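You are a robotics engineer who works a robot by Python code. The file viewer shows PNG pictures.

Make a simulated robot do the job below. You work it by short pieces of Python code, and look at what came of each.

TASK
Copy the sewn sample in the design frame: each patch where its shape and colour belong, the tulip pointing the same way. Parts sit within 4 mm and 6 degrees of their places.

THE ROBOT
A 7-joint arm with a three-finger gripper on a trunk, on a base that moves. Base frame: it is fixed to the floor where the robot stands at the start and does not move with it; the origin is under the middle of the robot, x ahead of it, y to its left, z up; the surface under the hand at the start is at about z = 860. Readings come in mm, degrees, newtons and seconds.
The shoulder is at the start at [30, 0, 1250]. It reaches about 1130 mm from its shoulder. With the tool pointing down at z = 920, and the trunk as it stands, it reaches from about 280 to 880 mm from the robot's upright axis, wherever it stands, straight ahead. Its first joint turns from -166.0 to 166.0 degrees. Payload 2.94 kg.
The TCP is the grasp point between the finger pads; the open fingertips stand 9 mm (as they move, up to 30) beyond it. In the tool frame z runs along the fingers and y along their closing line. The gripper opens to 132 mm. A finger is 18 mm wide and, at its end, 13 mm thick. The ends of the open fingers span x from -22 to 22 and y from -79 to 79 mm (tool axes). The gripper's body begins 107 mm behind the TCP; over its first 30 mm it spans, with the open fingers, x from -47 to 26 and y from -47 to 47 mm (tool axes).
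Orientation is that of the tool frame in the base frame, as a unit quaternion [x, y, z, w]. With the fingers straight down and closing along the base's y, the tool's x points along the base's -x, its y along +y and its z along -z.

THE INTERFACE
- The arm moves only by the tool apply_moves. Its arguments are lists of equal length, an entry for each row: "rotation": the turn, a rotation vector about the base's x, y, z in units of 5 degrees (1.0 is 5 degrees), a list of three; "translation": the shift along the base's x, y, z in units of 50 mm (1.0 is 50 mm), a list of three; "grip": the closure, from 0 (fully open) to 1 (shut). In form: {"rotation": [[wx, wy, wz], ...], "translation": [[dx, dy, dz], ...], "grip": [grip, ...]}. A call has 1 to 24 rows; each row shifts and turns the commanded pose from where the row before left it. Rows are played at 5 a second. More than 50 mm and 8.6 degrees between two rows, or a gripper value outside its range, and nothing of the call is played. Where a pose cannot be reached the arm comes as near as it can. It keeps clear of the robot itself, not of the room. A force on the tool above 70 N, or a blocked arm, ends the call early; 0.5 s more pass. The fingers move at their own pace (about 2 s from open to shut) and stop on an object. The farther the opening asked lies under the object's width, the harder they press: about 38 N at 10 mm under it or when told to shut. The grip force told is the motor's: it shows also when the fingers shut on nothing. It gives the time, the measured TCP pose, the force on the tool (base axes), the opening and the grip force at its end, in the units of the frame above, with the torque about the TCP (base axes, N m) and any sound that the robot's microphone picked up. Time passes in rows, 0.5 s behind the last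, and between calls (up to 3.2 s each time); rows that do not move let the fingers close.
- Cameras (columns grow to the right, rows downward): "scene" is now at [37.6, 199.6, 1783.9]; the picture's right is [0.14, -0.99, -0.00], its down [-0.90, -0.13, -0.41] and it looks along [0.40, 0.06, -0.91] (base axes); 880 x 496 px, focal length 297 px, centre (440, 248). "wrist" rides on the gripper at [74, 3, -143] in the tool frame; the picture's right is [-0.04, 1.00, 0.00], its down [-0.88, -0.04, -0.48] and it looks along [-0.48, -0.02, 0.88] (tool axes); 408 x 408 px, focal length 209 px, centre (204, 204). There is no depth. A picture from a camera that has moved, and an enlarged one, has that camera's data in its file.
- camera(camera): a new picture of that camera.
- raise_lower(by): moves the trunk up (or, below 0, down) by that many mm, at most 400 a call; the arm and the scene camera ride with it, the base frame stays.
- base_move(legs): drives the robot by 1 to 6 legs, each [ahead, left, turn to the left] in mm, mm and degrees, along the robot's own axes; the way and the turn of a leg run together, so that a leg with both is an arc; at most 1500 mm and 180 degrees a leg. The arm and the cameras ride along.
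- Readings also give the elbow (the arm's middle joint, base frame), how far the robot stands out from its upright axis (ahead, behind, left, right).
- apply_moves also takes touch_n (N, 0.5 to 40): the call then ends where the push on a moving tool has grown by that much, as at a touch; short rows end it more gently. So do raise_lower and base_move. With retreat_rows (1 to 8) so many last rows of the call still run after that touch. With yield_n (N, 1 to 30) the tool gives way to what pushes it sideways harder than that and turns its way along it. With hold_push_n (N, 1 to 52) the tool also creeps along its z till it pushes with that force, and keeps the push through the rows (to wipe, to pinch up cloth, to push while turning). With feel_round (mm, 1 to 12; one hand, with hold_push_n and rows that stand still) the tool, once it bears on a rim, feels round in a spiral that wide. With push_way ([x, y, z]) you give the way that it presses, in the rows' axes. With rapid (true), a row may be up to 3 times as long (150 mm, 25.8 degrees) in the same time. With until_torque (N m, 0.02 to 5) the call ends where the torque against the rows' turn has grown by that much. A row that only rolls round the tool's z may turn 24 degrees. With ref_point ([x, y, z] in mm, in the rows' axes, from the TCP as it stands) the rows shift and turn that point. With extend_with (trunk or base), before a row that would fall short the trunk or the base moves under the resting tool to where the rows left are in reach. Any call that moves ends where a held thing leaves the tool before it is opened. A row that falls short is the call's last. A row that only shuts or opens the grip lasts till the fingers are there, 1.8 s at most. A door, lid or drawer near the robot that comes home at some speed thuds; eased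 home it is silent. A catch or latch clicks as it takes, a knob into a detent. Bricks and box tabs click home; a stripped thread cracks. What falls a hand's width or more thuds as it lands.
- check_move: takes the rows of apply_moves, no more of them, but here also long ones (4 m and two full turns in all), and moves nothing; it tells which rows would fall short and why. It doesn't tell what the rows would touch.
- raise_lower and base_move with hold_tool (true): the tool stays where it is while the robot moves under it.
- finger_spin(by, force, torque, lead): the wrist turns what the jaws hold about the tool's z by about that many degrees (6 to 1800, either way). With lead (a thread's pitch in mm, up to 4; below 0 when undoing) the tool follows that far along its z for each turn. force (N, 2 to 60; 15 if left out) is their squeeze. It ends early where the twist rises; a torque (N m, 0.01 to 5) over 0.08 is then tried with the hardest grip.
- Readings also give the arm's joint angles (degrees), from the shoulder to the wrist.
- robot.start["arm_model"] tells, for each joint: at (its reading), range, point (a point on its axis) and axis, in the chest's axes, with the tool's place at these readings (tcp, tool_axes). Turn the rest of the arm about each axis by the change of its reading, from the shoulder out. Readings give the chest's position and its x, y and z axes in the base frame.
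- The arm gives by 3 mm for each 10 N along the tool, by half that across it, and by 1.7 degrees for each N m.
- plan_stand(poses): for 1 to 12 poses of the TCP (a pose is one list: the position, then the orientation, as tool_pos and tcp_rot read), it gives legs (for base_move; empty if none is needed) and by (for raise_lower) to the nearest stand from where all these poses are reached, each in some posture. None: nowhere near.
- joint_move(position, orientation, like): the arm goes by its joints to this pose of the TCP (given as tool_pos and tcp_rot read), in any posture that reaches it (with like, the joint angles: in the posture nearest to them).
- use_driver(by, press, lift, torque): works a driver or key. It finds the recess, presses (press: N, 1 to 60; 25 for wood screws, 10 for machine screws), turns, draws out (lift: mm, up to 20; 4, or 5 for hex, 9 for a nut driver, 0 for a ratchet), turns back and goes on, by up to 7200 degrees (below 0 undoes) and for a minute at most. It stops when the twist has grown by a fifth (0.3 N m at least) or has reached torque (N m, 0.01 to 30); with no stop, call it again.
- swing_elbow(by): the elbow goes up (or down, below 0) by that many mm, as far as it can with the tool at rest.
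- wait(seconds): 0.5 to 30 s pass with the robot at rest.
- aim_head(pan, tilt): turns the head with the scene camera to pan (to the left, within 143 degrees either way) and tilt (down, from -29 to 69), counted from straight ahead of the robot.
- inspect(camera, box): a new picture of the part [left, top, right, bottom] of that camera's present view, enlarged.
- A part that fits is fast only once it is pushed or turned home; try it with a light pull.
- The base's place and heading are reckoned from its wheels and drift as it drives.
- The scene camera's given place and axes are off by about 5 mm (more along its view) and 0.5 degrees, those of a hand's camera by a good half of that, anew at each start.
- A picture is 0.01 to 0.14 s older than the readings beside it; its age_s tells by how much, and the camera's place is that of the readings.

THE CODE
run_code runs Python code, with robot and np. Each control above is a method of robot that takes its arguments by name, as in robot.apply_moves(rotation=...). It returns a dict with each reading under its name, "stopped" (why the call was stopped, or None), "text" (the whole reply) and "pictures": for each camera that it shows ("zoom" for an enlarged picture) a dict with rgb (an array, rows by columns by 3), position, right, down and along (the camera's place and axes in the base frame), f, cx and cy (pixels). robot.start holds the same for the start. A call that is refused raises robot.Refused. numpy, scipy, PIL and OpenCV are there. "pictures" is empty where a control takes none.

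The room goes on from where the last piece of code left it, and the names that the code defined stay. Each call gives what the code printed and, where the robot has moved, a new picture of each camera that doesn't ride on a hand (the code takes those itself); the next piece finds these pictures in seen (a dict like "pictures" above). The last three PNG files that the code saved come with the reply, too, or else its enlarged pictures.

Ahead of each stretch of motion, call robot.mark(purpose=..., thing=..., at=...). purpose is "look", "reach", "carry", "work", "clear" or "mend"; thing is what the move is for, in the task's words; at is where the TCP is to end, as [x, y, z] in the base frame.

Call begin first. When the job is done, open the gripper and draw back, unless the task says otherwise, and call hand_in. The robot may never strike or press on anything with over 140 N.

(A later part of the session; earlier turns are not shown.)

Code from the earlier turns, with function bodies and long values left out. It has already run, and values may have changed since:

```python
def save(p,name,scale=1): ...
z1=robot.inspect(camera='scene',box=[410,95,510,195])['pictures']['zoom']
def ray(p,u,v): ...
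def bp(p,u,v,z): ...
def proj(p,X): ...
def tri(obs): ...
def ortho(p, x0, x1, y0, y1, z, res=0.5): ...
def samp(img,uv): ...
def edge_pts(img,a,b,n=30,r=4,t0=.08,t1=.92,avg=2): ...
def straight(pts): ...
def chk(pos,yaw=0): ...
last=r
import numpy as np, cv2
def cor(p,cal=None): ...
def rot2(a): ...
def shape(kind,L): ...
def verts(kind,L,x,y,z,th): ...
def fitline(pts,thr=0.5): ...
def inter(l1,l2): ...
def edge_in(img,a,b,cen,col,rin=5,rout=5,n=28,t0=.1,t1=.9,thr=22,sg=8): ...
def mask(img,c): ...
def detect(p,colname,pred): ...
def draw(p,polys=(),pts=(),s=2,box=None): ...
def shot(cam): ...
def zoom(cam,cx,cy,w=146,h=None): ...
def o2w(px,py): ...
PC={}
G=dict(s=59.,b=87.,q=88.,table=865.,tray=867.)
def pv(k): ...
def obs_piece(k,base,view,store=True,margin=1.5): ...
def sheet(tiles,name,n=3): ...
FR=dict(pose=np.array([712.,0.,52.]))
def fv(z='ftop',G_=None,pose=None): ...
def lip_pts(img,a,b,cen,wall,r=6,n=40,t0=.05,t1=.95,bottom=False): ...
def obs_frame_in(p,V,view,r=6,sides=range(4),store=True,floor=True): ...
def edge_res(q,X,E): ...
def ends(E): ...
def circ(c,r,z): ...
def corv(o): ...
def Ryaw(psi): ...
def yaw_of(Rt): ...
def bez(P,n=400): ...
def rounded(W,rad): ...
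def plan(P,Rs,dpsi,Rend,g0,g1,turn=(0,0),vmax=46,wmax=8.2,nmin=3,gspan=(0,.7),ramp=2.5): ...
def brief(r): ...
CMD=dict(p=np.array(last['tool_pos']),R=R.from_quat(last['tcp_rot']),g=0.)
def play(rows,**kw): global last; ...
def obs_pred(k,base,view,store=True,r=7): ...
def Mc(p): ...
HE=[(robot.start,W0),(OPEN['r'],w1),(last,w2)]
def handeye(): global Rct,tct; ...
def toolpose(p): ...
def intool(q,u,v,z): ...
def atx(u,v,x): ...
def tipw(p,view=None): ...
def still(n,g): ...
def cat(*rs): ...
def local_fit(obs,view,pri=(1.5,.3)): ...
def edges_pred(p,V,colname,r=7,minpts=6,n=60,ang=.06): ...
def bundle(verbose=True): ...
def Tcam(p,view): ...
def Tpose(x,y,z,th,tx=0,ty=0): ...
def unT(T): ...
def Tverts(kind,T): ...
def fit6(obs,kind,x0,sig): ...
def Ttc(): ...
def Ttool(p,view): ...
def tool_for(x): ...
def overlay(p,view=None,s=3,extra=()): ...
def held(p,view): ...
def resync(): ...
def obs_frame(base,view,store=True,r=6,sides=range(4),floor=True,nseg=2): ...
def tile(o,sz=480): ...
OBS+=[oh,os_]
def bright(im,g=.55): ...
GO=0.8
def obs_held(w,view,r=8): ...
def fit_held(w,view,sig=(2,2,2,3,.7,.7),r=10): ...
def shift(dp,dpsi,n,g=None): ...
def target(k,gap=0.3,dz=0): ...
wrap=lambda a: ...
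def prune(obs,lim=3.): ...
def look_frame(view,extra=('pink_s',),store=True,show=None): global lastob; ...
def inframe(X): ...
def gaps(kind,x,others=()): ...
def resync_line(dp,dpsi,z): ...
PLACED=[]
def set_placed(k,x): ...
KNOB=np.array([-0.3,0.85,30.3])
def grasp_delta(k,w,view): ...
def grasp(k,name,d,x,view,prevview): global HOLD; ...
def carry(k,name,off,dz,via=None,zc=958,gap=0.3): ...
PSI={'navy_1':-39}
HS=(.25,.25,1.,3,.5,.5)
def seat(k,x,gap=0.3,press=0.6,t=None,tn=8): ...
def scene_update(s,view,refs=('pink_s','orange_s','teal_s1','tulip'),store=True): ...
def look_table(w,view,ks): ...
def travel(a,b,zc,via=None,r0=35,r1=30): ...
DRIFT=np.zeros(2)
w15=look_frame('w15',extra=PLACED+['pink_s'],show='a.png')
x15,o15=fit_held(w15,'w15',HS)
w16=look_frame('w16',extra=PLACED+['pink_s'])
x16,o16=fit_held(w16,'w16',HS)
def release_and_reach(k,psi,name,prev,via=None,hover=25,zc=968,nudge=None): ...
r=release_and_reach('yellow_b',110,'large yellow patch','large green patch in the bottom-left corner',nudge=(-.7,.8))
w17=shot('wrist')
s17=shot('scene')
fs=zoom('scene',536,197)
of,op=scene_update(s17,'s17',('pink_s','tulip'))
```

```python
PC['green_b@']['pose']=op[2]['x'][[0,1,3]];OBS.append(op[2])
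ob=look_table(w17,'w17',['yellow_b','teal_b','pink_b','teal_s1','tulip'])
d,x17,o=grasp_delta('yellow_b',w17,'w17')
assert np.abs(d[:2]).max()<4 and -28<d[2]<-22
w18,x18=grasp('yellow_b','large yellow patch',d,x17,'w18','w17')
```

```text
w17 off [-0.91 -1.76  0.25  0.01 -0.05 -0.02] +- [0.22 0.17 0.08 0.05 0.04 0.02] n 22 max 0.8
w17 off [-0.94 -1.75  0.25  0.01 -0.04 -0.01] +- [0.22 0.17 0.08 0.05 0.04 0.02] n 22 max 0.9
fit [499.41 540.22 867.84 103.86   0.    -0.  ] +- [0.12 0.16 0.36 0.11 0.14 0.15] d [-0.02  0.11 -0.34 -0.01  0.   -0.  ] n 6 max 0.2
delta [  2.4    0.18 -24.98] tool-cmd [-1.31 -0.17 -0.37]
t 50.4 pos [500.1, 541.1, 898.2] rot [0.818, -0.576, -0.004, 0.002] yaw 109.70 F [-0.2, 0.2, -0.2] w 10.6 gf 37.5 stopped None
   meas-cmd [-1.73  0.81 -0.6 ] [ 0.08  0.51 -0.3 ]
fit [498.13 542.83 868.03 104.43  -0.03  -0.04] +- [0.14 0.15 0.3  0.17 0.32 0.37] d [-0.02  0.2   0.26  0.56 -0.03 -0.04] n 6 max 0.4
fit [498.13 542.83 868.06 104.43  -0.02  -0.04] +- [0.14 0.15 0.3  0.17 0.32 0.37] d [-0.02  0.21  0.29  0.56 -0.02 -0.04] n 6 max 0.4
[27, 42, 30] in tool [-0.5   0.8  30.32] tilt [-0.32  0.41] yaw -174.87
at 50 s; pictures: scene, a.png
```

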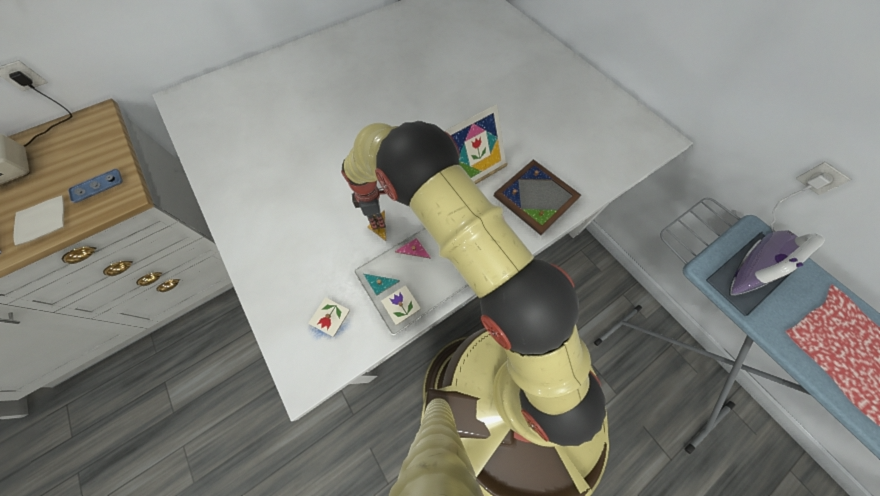

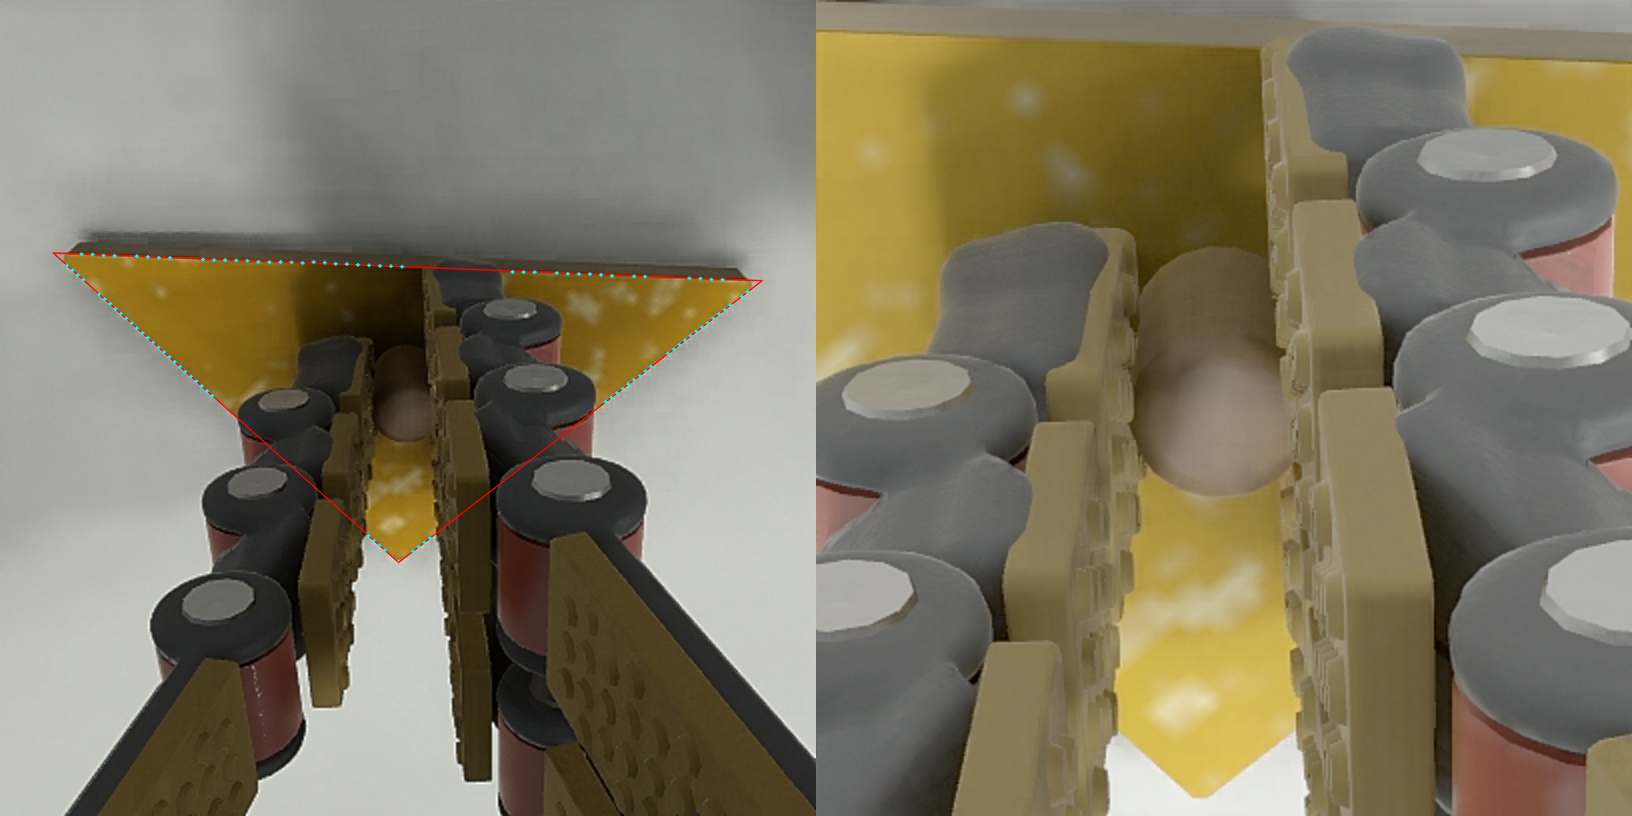

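```python
z1['cam']='scene';q=cor(z1)
bl,br=bp(q,349,447,872),bp(q,581,318,872)
zs_=np.arange(950,1200);zt=zs_[np.argmin([abs(np.linalg.norm(bp(q,258,157,z)-bp(q,526,26,z))-np.linalg.norm(bl-br)) for z in zs_])]
tl,tr=bp(q,258,157,zt),bp(q,526,26,zt);print(bl,br,tl,tr)
EAS=np.array([(bl*(1-u)+br*u)*(1-v)+(tl*(1-u)+tr*u)*v for u in np.linspace(0,1,15) for v in np.linspace(0,1,15)])
def clear_easel(P): return np.linalg.norm(P[::10,None,:2]-EAS[None,:,:2],axis=2).min()
via=np.array([555,260.]);c=clear_easel(travel(CMD['p'],target('yellow_b')[:3]+[0,0,36],958,via));print(c);assert c>100
PSI['yellow_b']=-78
r=carry('yellow_b','large yellow patch, to the bottom-right corner of the design frame',(4.5,4.5),6,via)
assert not r['stopped']
w19=look_frame('w19',extra=['navy_1@','green_b@'],show='a.png');x19,o19=fit_held(w19,'w19',HS);gaps('b',x19,PLACED)
save(overlay(w19,'w19',2.5,[held(w19,'w19')]),'b.png')
```

```text
[685.22 281.77 872.  ] [830.51 119.64 872.  ] [ 770.2  355.2 1059. ] [ 914.64  192.31 1059.  ]
117.95531701881428
rows 28 to [708.59 -79.9  918.85] -78.29936029250223
t 56.3 pos [707.2, -79.7, 919.0] rot [0.631, 0.775, 0.0, 0.003] yaw -78.31 F [1.1, -0.1, -0.9] w 10.6 gf 37.9 stopped None
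   meas-cmd [-1.39  0.2   0.15] [-0.22 -0.27 -0.01]
w19 off [ 0.67  0.9   0.12  0.04 -0.06 -0.15] +- [0.42 0.53 0.31 0.18 0.08 0.08] n 22 max 7.8
w19 off [ 0.68  0.65 -0.19 -0.1  -0.06 -0.19] +- [0.39 0.52 0.31 0.17 0.08 0.07] n 18 max 1.9
w19 off [ 0.57  0.7  -0.2  -0.1  -0.04 -0.15] +- [0.39 0.51 0.31 0.17 0.08 0.07] n 16 max 0.8
tool [707.   -80.62 918.61] minus cmd [-1.59 -0.72 -0.25] [-0.28 -0.13 -0.04]
fit [707.98 -80.93 888.78 -83.43  -0.13   0.25] +- [0.15 0.15 0.29 0.19 0.35 0.45] d [ 0.03  0.17  0.49  0.04 -0.08 -0.08] n 6 max 0.5
fit [707.98 -80.94 888.78 -83.44  -0.12   0.26] +- [0.15 0.15 0.29 0.19 0.35 0.45] d [ 0.03  0.16  0.48  0.03 -0.08 -0.08] n 6 max 0.5
[30, 45, 30] in tool [-0.35  0.86 29.83] tilt [-0.23  0.34] yaw -174.90
 verts (up,left): [[-87.42, -85.2], [1.13, -85.21], [-87.4, 3.35]] half 90.73
  gap to navy_1@ [ 3.52 66.2 ]
  gap to green_b@ [ 1.2  63.85]
at 56 s; pictures: scene, a.png, b.png
```

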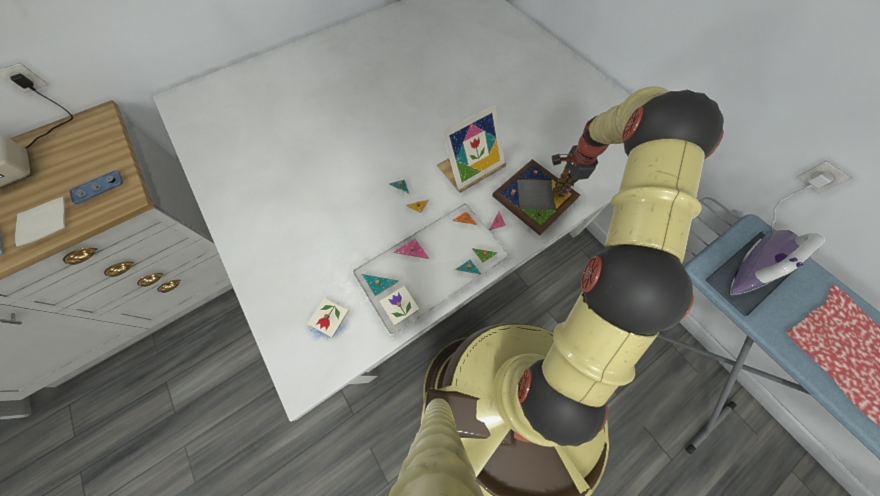

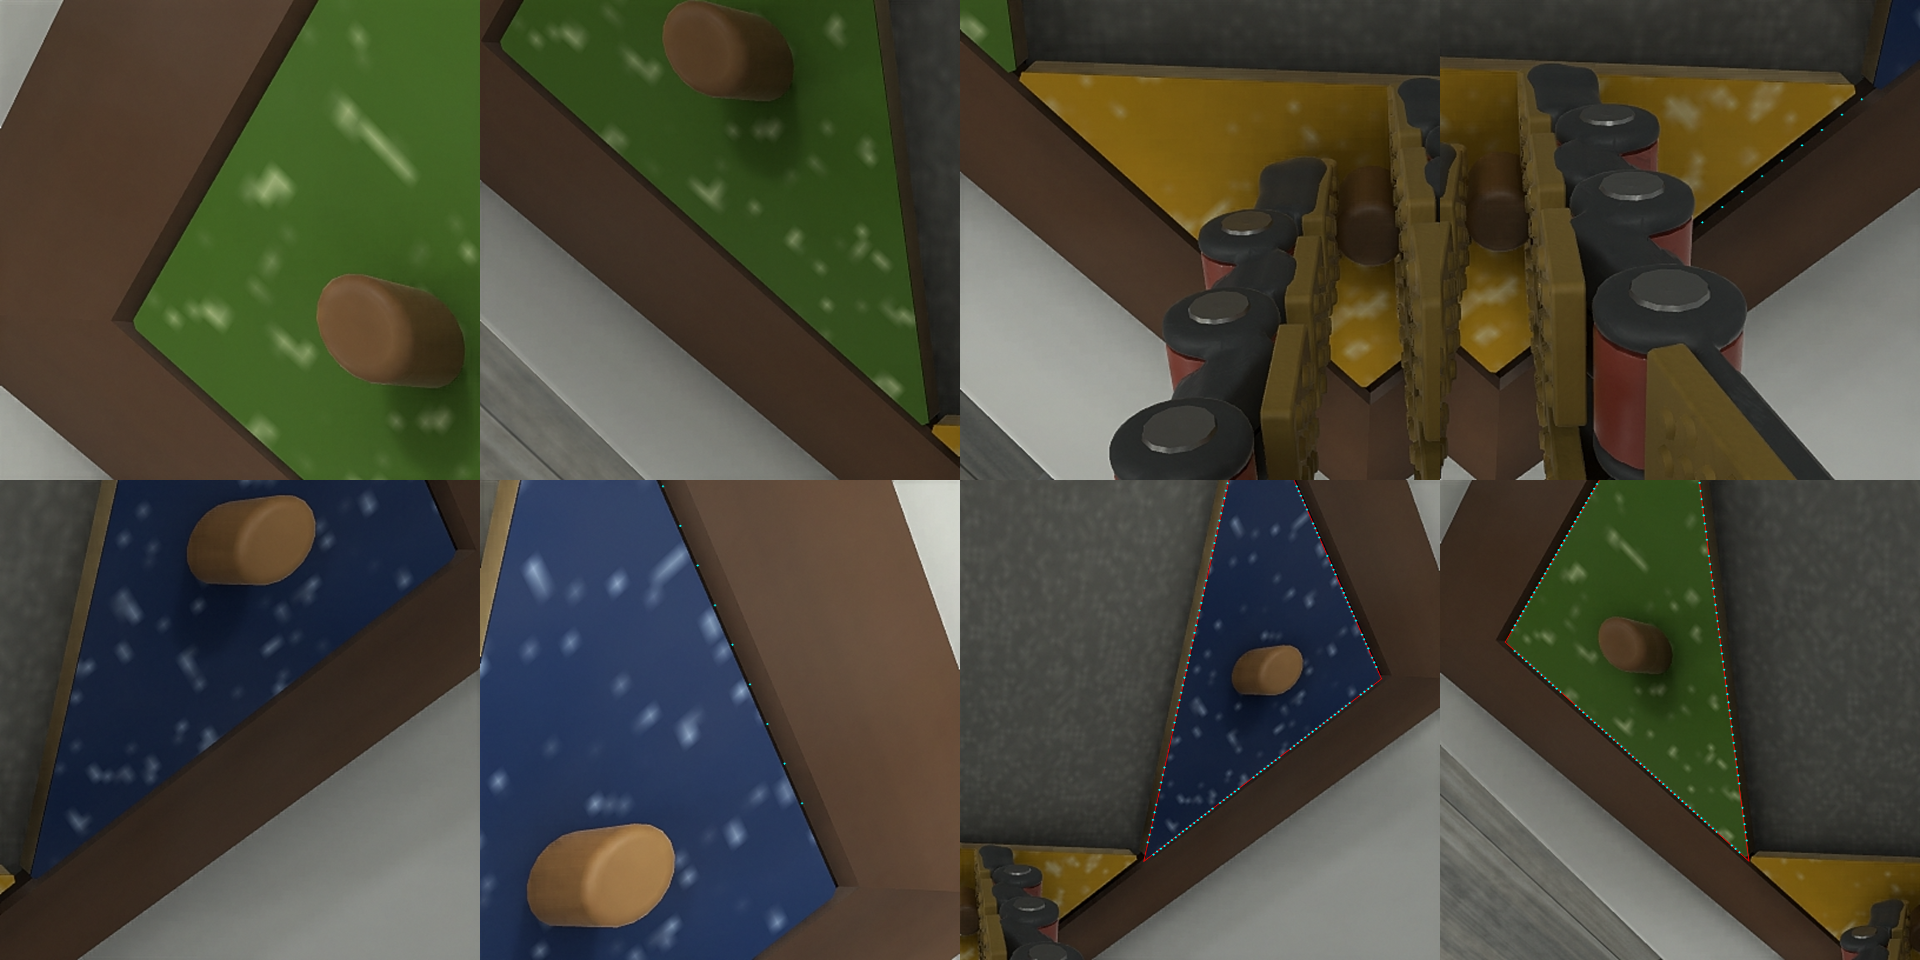

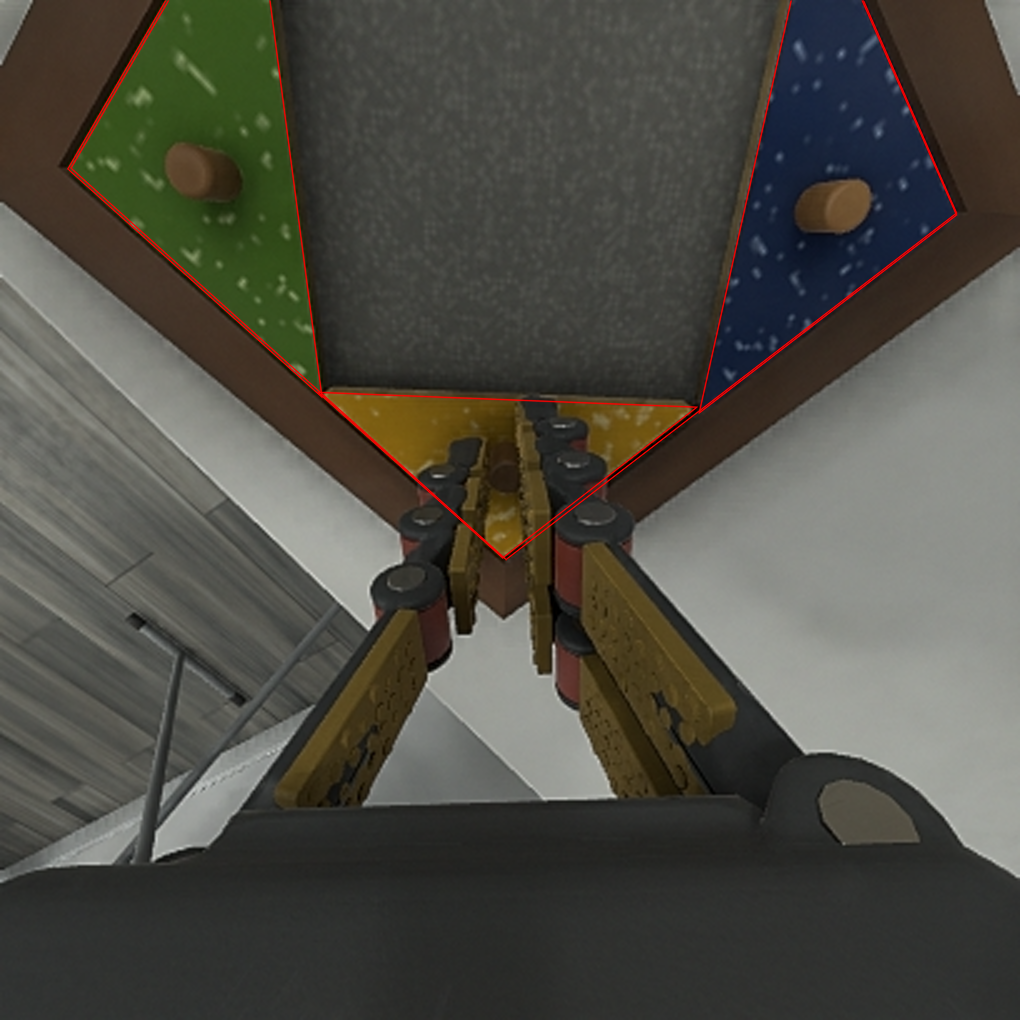

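```python
r=seat('yellow_b',x19,gap=0.1,press=0.2)
w20=look_frame('w20',extra=['navy_1@','green_b@']);x20,o20=fit_held(w20,'w20',HS);gaps('b',x20,PLACED)
save(bright(zoom('wrist',203,185,180)['rgb'],.7),'a.png',2.5)
```

```text
seat [ 2.25 -5.9  -6.44] 0.012277019551902413
t 57.4 pos [710.2, -85.5, 913.0] rot [0.631, 0.775, 0.0, 0.003] yaw -78.31 F [0.1, 1.5, 0.2] w 10.6 gf 38.1 stopped None
   meas-cmd [-0.64  0.3   0.58] [-0.22 -0.27 -0.02]
w20 off [ 1.2  -0.06 -0.14  0.14 -0.08 -0.07] +- [0.38 0.54 0.35 0.19 0.07 0.07] n 18 max 5.6
w20 off [ 1.36 -0.46 -0.47 -0.03 -0.11 -0.1 ] +- [0.36 0.52 0.33 0.19 0.07 0.07] n 16 max 1.9
w20 off [ 1.41 -0.57 -0.55 -0.07 -0.12 -0.11] +- [0.36 0.53 0.33 0.19 0.07 0.07] n 16 max 2.3
w20 off [ 1.27 -0.46 -0.52 -0.05 -0.1  -0.06] +- [0.36 0.52 0.33 0.19 0.07 0.07] n 14 max 0.8
tool [709.35 -86.44 913.1 ] minus cmd [-1.49 -0.65  0.69] [-0.19 -0.09 -0.1 ]
fit [710.31 -86.67 883.3  -83.51  -0.02   0.29] +- [0.15 0.14 0.29 0.19 0.35 0.45] d [-0.01  0.04  0.03 -0.03  0.01 -0.01] n 6 max 0.1
fit [710.3  -86.67 883.3  -83.51  -0.01   0.29] +- [0.15 0.14 0.29 0.19 0.35 0.45] d [-0.01  0.04  0.02 -0.03  0.02 -0.01] n 6 max 0.2
[29, 45, 30] in tool [-0.31  0.86 29.81] tilt [-0.25  0.33] yaw -174.88
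 verts (up,left): [[-90.5, -90.54], [-1.95, -90.67], [-90.37, -2.0]] half 90.73
  gap to navy_1@ [ 2.23 64.99]
  gap to green_b@ [ 2.88 65.46]
at 57 s; pictures: scene, a.png
```

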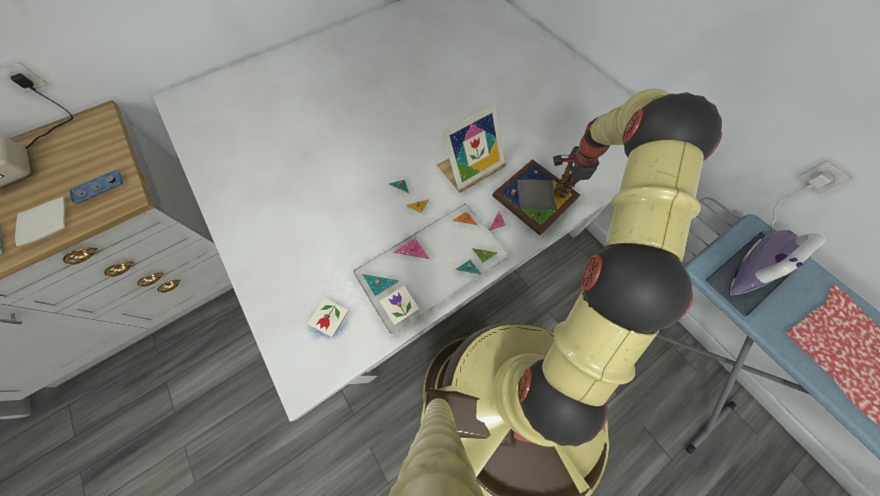

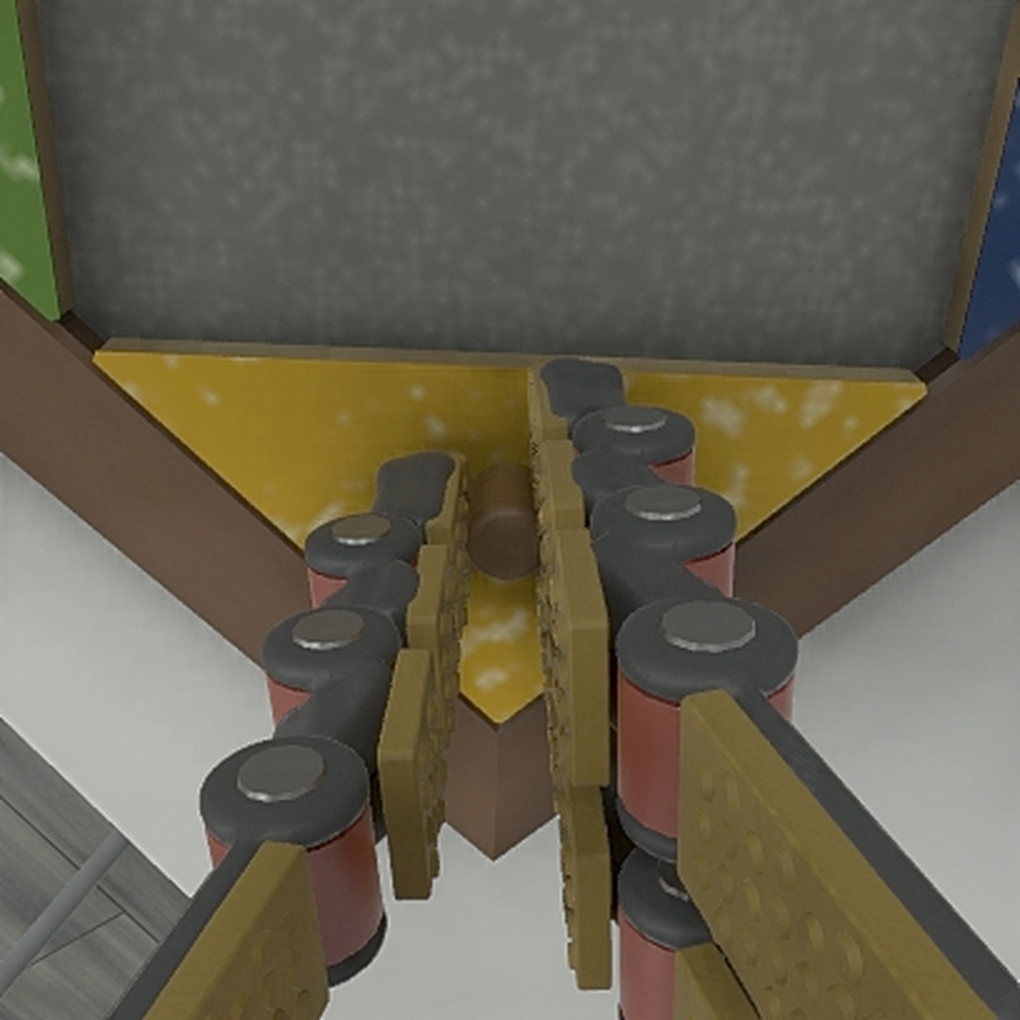

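```python
def release_and_reach(k,psi,name,prev,via=None,hover=25,zc=968,nudge=None,down=0):
    un=float(np.clip(last['wrist_force'][2]*0.3,0,2));un=un if un>.6 else -down
    pre=np.r_[rot2(FR['pose'][2])@np.array(nudge if nudge is not None else (0,0),float),un]
    a=CMD['p']+pre;b=np.r_[PC[k]['pose'][:2],G[PC[k]['on']]+KNOB[2]+hover]
    P=travel(a,b,zc,via);print('easel',clear_easel(P).round());assert clear_easel(P)>85
    rows=plan(P,CMD['R'],psi-CMD['psi'],Ryaw(psi),GO,GO,turn=(25,8),vmax=48,ramp=2.2)
    assert len(rows['grip'])<=24,len(rows['grip'])
    c=robot.check_move(**rows)['text'];print(len(rows['grip']),c);assert 'every row' in c
    robot.mark(purpose='clear',thing=prev,at=np.r_[a[:2],a[2]+30].round(1).tolist())
    r=play(cat(shift(pre,0,1),still(1,GO)) if pre.any() else still(1,GO));assert r['gripper_width']>22
    robot.mark(purpose='reach',thing=name,at=(b-[0,0,hover]).round(1).tolist())
    r=play(rows);CMD['psi']=psi;return r
set_placed('yellow_b',x20)
r=release_and_reach('pink_s',-88,'small pink patch','large yellow patch in the bottom-right corner',down=0.6,zc=962)
w21=shot('wrist');s21=shot('scene');HE.append((r,w21))
save(overlay(w21,None,2.5),'a.png')
fs=zoom('scene',536,197);save(fs,'b.png',1.5)
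```

```text
easel 184.0
9 every row is in reach
t 58.5 pos [710.1, -86.4, 910.0] rot [0.631, 0.775, -0.001, 0.002] yaw -78.30 F [0.6, -0.5, 1.2] w 26.0 gf 0.1 stopped None
   meas-cmd [-0.74 -0.6  -1.82] [-0.23 -0.11 -0.02]
t 60.8 pos [575.4, 129.1, 924.4] rot [0.695, 0.719, 0.0, 0.004] yaw -88.06 F [-0.1, 1.0, -0.1] w 26.0 gf 0.2 stopped None
   meas-cmd [-0.83  0.62  0.62] [-0.32 -0.33 -0.06]
at 61 s; pictures: scene, a.png, b.png
```

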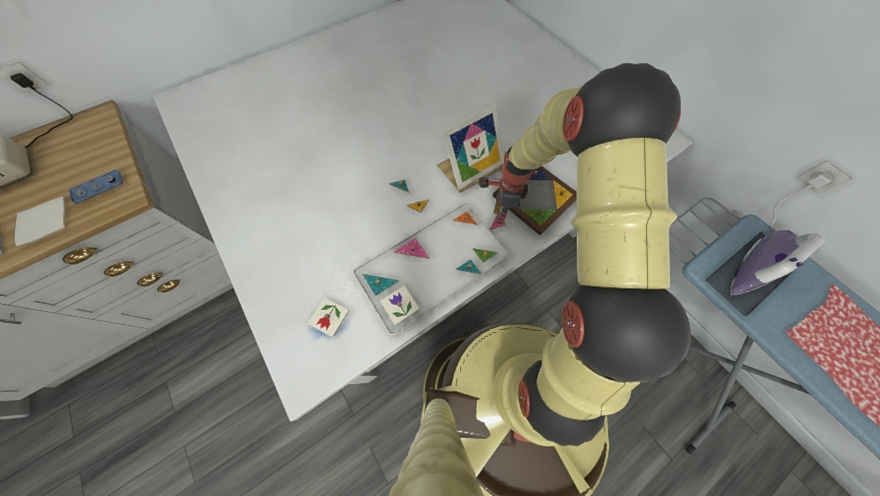

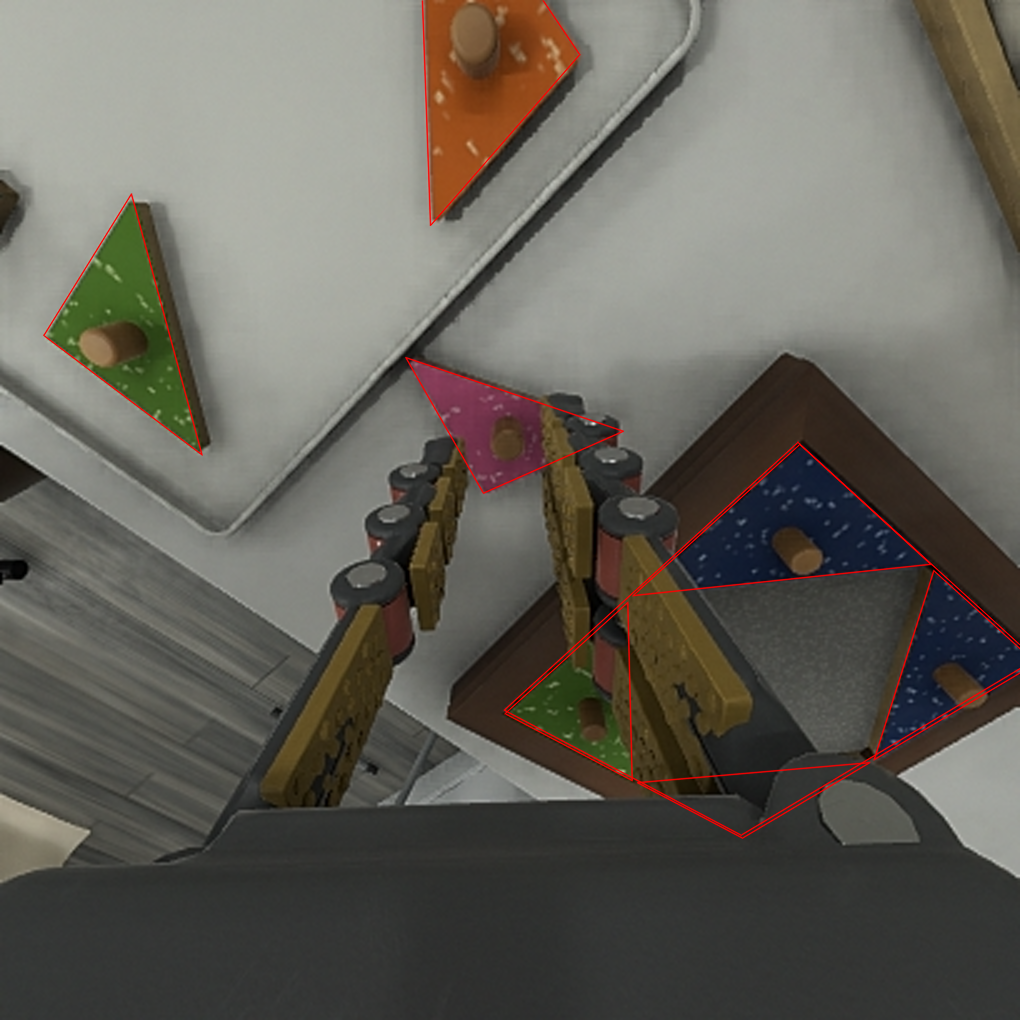

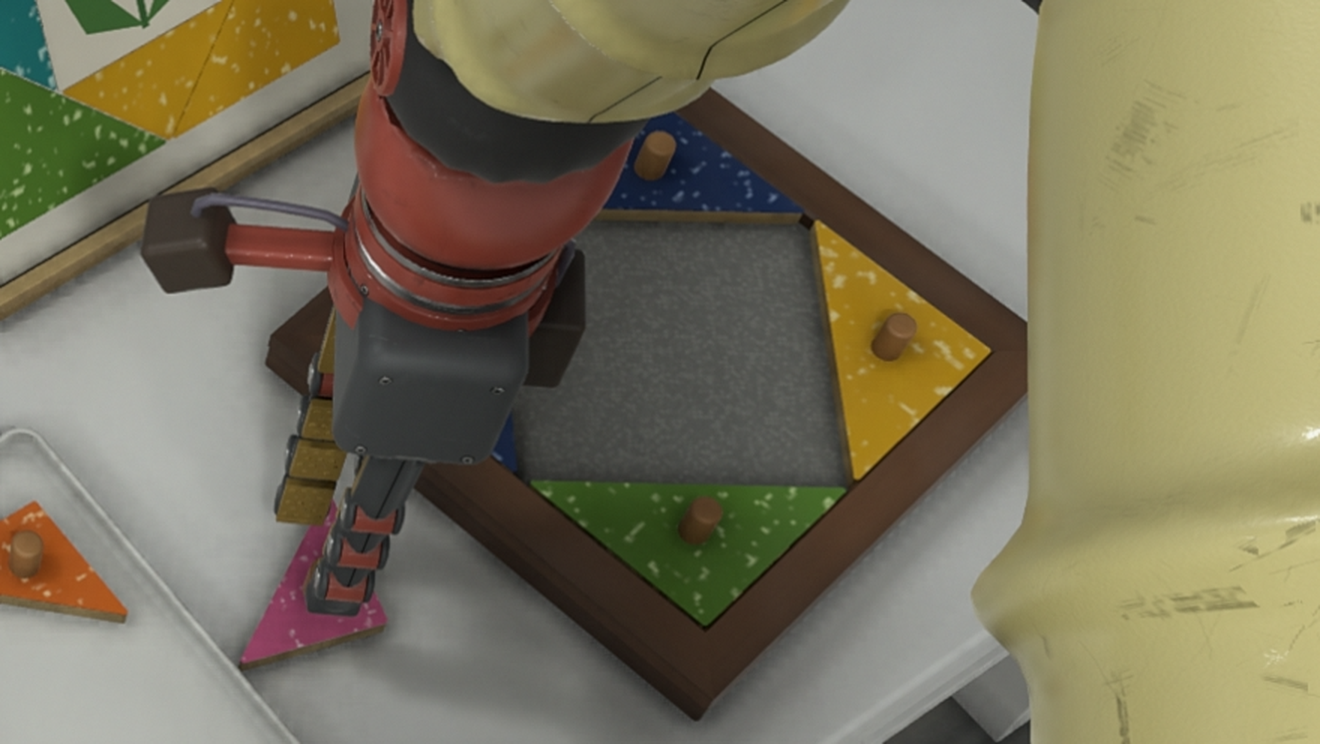

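```python
of,op=scene_update(s21,'s21',('orange_s','green_s','teal_s1','tulip'))
PC['yellow_b@']['pose']=op[3]['x'][[0,1,3]];OBS.append(op[3])
ob=look_table(w21,'w21',['pink_s','green_s','orange_s','navy_2@','navy_1@','green_b@'])
d,x21,o=grasp_delta('pink_s',w21,'w21')
assert np.abs(d[:2]).max()<4 and -28<d[2]<-22
w22,x22=grasp('pink_s','small pink patch',d,x21,'w22','w21')
```

```text
s21 off [-0.02 -0.06  0.05  0.    0.   -0.  ] +- [0.28 0.26 0.16 0.01 0.02 0.01] n 26 max 0.6
s21 off [ 0.24 -0.15  0.3  -0.   -0.02 -0.01] +- [0.3  0.27 0.16 0.02 0.02 0.01] n 32 max 3.9
s21 off [-0.02 -0.06  0.05  0.    0.   -0.  ] +- [0.28 0.26 0.16 0.01 0.02 0.01] n 26 max 0.6
navy_2@ [[0.3, 0.1]] fit [690.19  84.72 882.54  96.4   -0.    -0.  ] +- [1.   0.55 0.01 0.64 0.01 0.01] d [ 0.02 -0.2   0.   -0.09 -0.   -0.  ] n 2 max 0.2
 verts (up,left): [[90.43, 90.63], [1.88, 90.9], [90.16, 2.09]] half 90.73
navy_1@ [[0.2, 0.2], [0.3, 0.3]] fit [785.18   7.73 882.54   6.59  -0.    -0.  ] +- [0.16 0.26 0.01 0.26 0.01 0.01] d [-0.06 -0.44  0.   -0.04 -0.   -0.  ] n 4 max 0.1
 verts (up,left): [[89.07, -90.55], [89.05, -2.01], [0.53, -90.58]] half 90.73
green_b@ [[0.0, -0.1], [0.3, 0.3], [0.1, 0.0]] fit [ 614.84  -11.18  882.54 -173.44   -0.     -0.  ] +- [0.1  0.13 0.01 0.16 0.01 0.01] d [ 0.09  0.02  0.    0.03 -0.   -0.  ] n 6 max 0.7
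 verts (up,left): [[-90.64, 90.16], [-90.66, 1.62], [-2.1, 90.14]] half 90.73
yellow_b@ [[0.3, 0.2], [0.0, -0.1], [0.7, 0.6]] fit [710.16 -86.9  882.54 -83.47  -0.    -0.  ] +- [0.16 0.1  0.01 0.17 0.01 0.01] d [-0.15 -0.23  0.    0.04 -0.   -0.  ] n 6 max 1.1
 verts (up,left): [[-90.75, -90.59], [-2.2, -90.65], [-90.68, -2.04]] half 90.73
w21 off [-0.39 -0.74 -0.01 -0.1  -0.06  0.06] +- [0.12 0.17 0.05 0.04 0.03 0.02] n 34 max 1.5
w21 off [-0.5  -0.72 -0.06 -0.1  -0.03  0.06] +- [0.12 0.17 0.05 0.04 0.03 0.02] n 34 max 2.4
fit [ 576.31  128.36  867.98 -109.85    0.      0.  ] +- [0.09 0.18 0.41 0.18 0.15 0.15] d [ 0.07 -0.12 -0.2  -0.01  0.    0.  ] n 6 max 0.4
delta [  0.36  -0.03 -26.17] tool-cmd [-1.24  0.37  0.97]
t 63.6 pos [575.2, 127.8, 897.4] rot [0.695, 0.719, -0.001, 0.003] yaw -88.06 F [0.7, 0.6, 0.1] w 10.6 gf 37.9 stopped None
   meas-cmd [-1.39 -0.65 -0.21] [-0.32 -0.17 -0.06]
fit [ 575.89  126.38  869.05 -108.59    0.16   -0.02] +- [0.1  0.16 0.35 0.18 0.34 0.39] d [-0.12 -0.15  0.93  1.26  0.16 -0.02] n 6 max 0.3
fit [ 575.96  126.51  869.18 -108.44    0.17   -0.06] +- [0.11 0.16 0.35 0.19 0.34 0.39] d [-0.04 -0.01  1.06  1.41  0.17 -0.07] n 6 max 0.6
[23, 33, 32] in tool [-0.31  0.81 29.54] tilt [-0.41 -0.05] yaw -159.59
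at 64 s; pictures: scene, a.png
```

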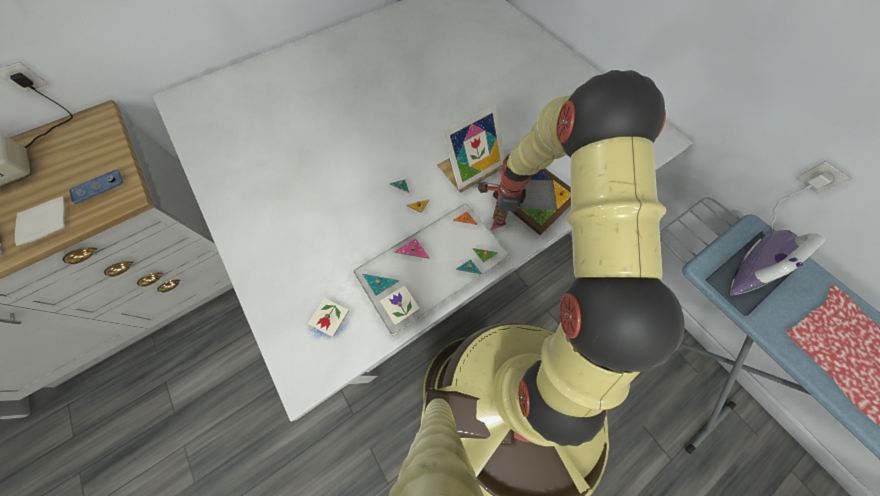

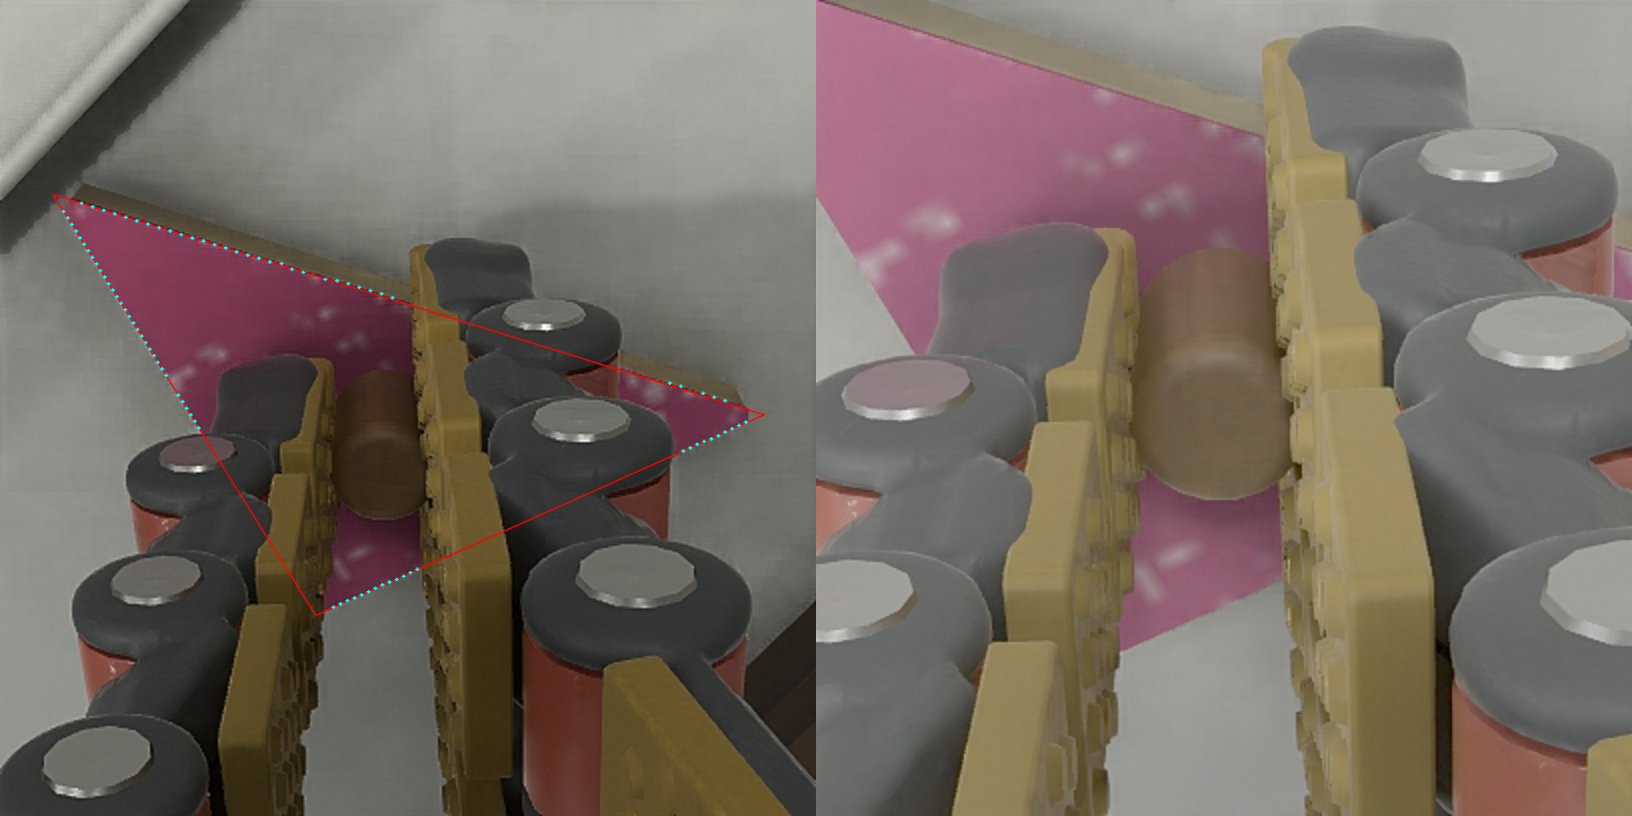

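```python
PSI['pink_s']=72;DRIFT=np.array([5.,-6.])
r=carry('pink_s','small pink patch, to the top place in the design frame',(-7,0.7),4,zc=955);DRIFT=np.zeros(2)
assert not r['stopped']
w23=look_frame('w23',extra=PLACED,show='a.png');x23,o23=fit_held(w23,'w23',HS);gaps('s',x23,PLACED)
save(overlay(w23,'w23',2.5,[held(w23,'w23')]),'b.png')
```

```text
rows 24 to [734.1   41.31 916.08] 71.98175817319799
t 68.9 pos [732.0, 40.2, 915.5] rot [-0.585, 0.811, 0.001, 0.003] yaw 71.61 F [-0.3, 0.5, 0.2] w 10.6 gf 37.9 stopped None
   meas-cmd [-2.1  -1.11 -0.58] [ 0.29 -0.21 -0.37]
w23 off [-0.68 -0.34  0.01 -0.02  0.07  0.03] +- [0.35 0.34 0.14 0.1  0.08 0.06] n 28 max 5.8
w23 off [-0.65 -0.16  0.04  0.03  0.06  0.02] +- [0.35 0.34 0.14 0.1  0.08 0.06] n 26 max 2.7
w23 off [-0.68 -0.15  0.05  0.03  0.06  0.02] +- [0.35 0.33 0.14 0.1  0.08 0.05] n 26 max 2.5
w23 off [-0.51 -0.29 -0.03  0.    0.02 -0.  ] +- [0.36 0.33 0.14 0.1  0.08 0.06] n 22 max 1.3
tool [732.95  39.37 916.11] minus cmd [-1.15 -1.94  0.03] [ 0.15 -0.1  -0.37]
fit [732.38  39.88 886.86  50.88  -0.1   -0.03] +- [0.13 0.14 0.35 0.21 0.43 0.45] d [ 0.04 -0.12  0.29 -0.32  0.14 -0.1 ] n 6 max 0.5
fit [732.39  39.88 886.84  50.88  -0.11  -0.02] +- [0.13 0.14 0.35 0.21 0.42 0.45] d [ 0.05 -0.11  0.27 -0.32  0.12 -0.1 ] n 6 max 0.5
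[23, 34, 32] in tool [-0.22  0.72 29.27] tilt [-0.26  0.01] yaw -159.27
 verts (up,left): [[81.23, -0.07], [37.8, 44.43], [36.73, -43.49]] half 90.73
  gap to navy_2@ [7.48 8.15]
  gap to navy_1@ [6.98 7.79]
at 69 s; pictures: scene, a.png, b.png
```

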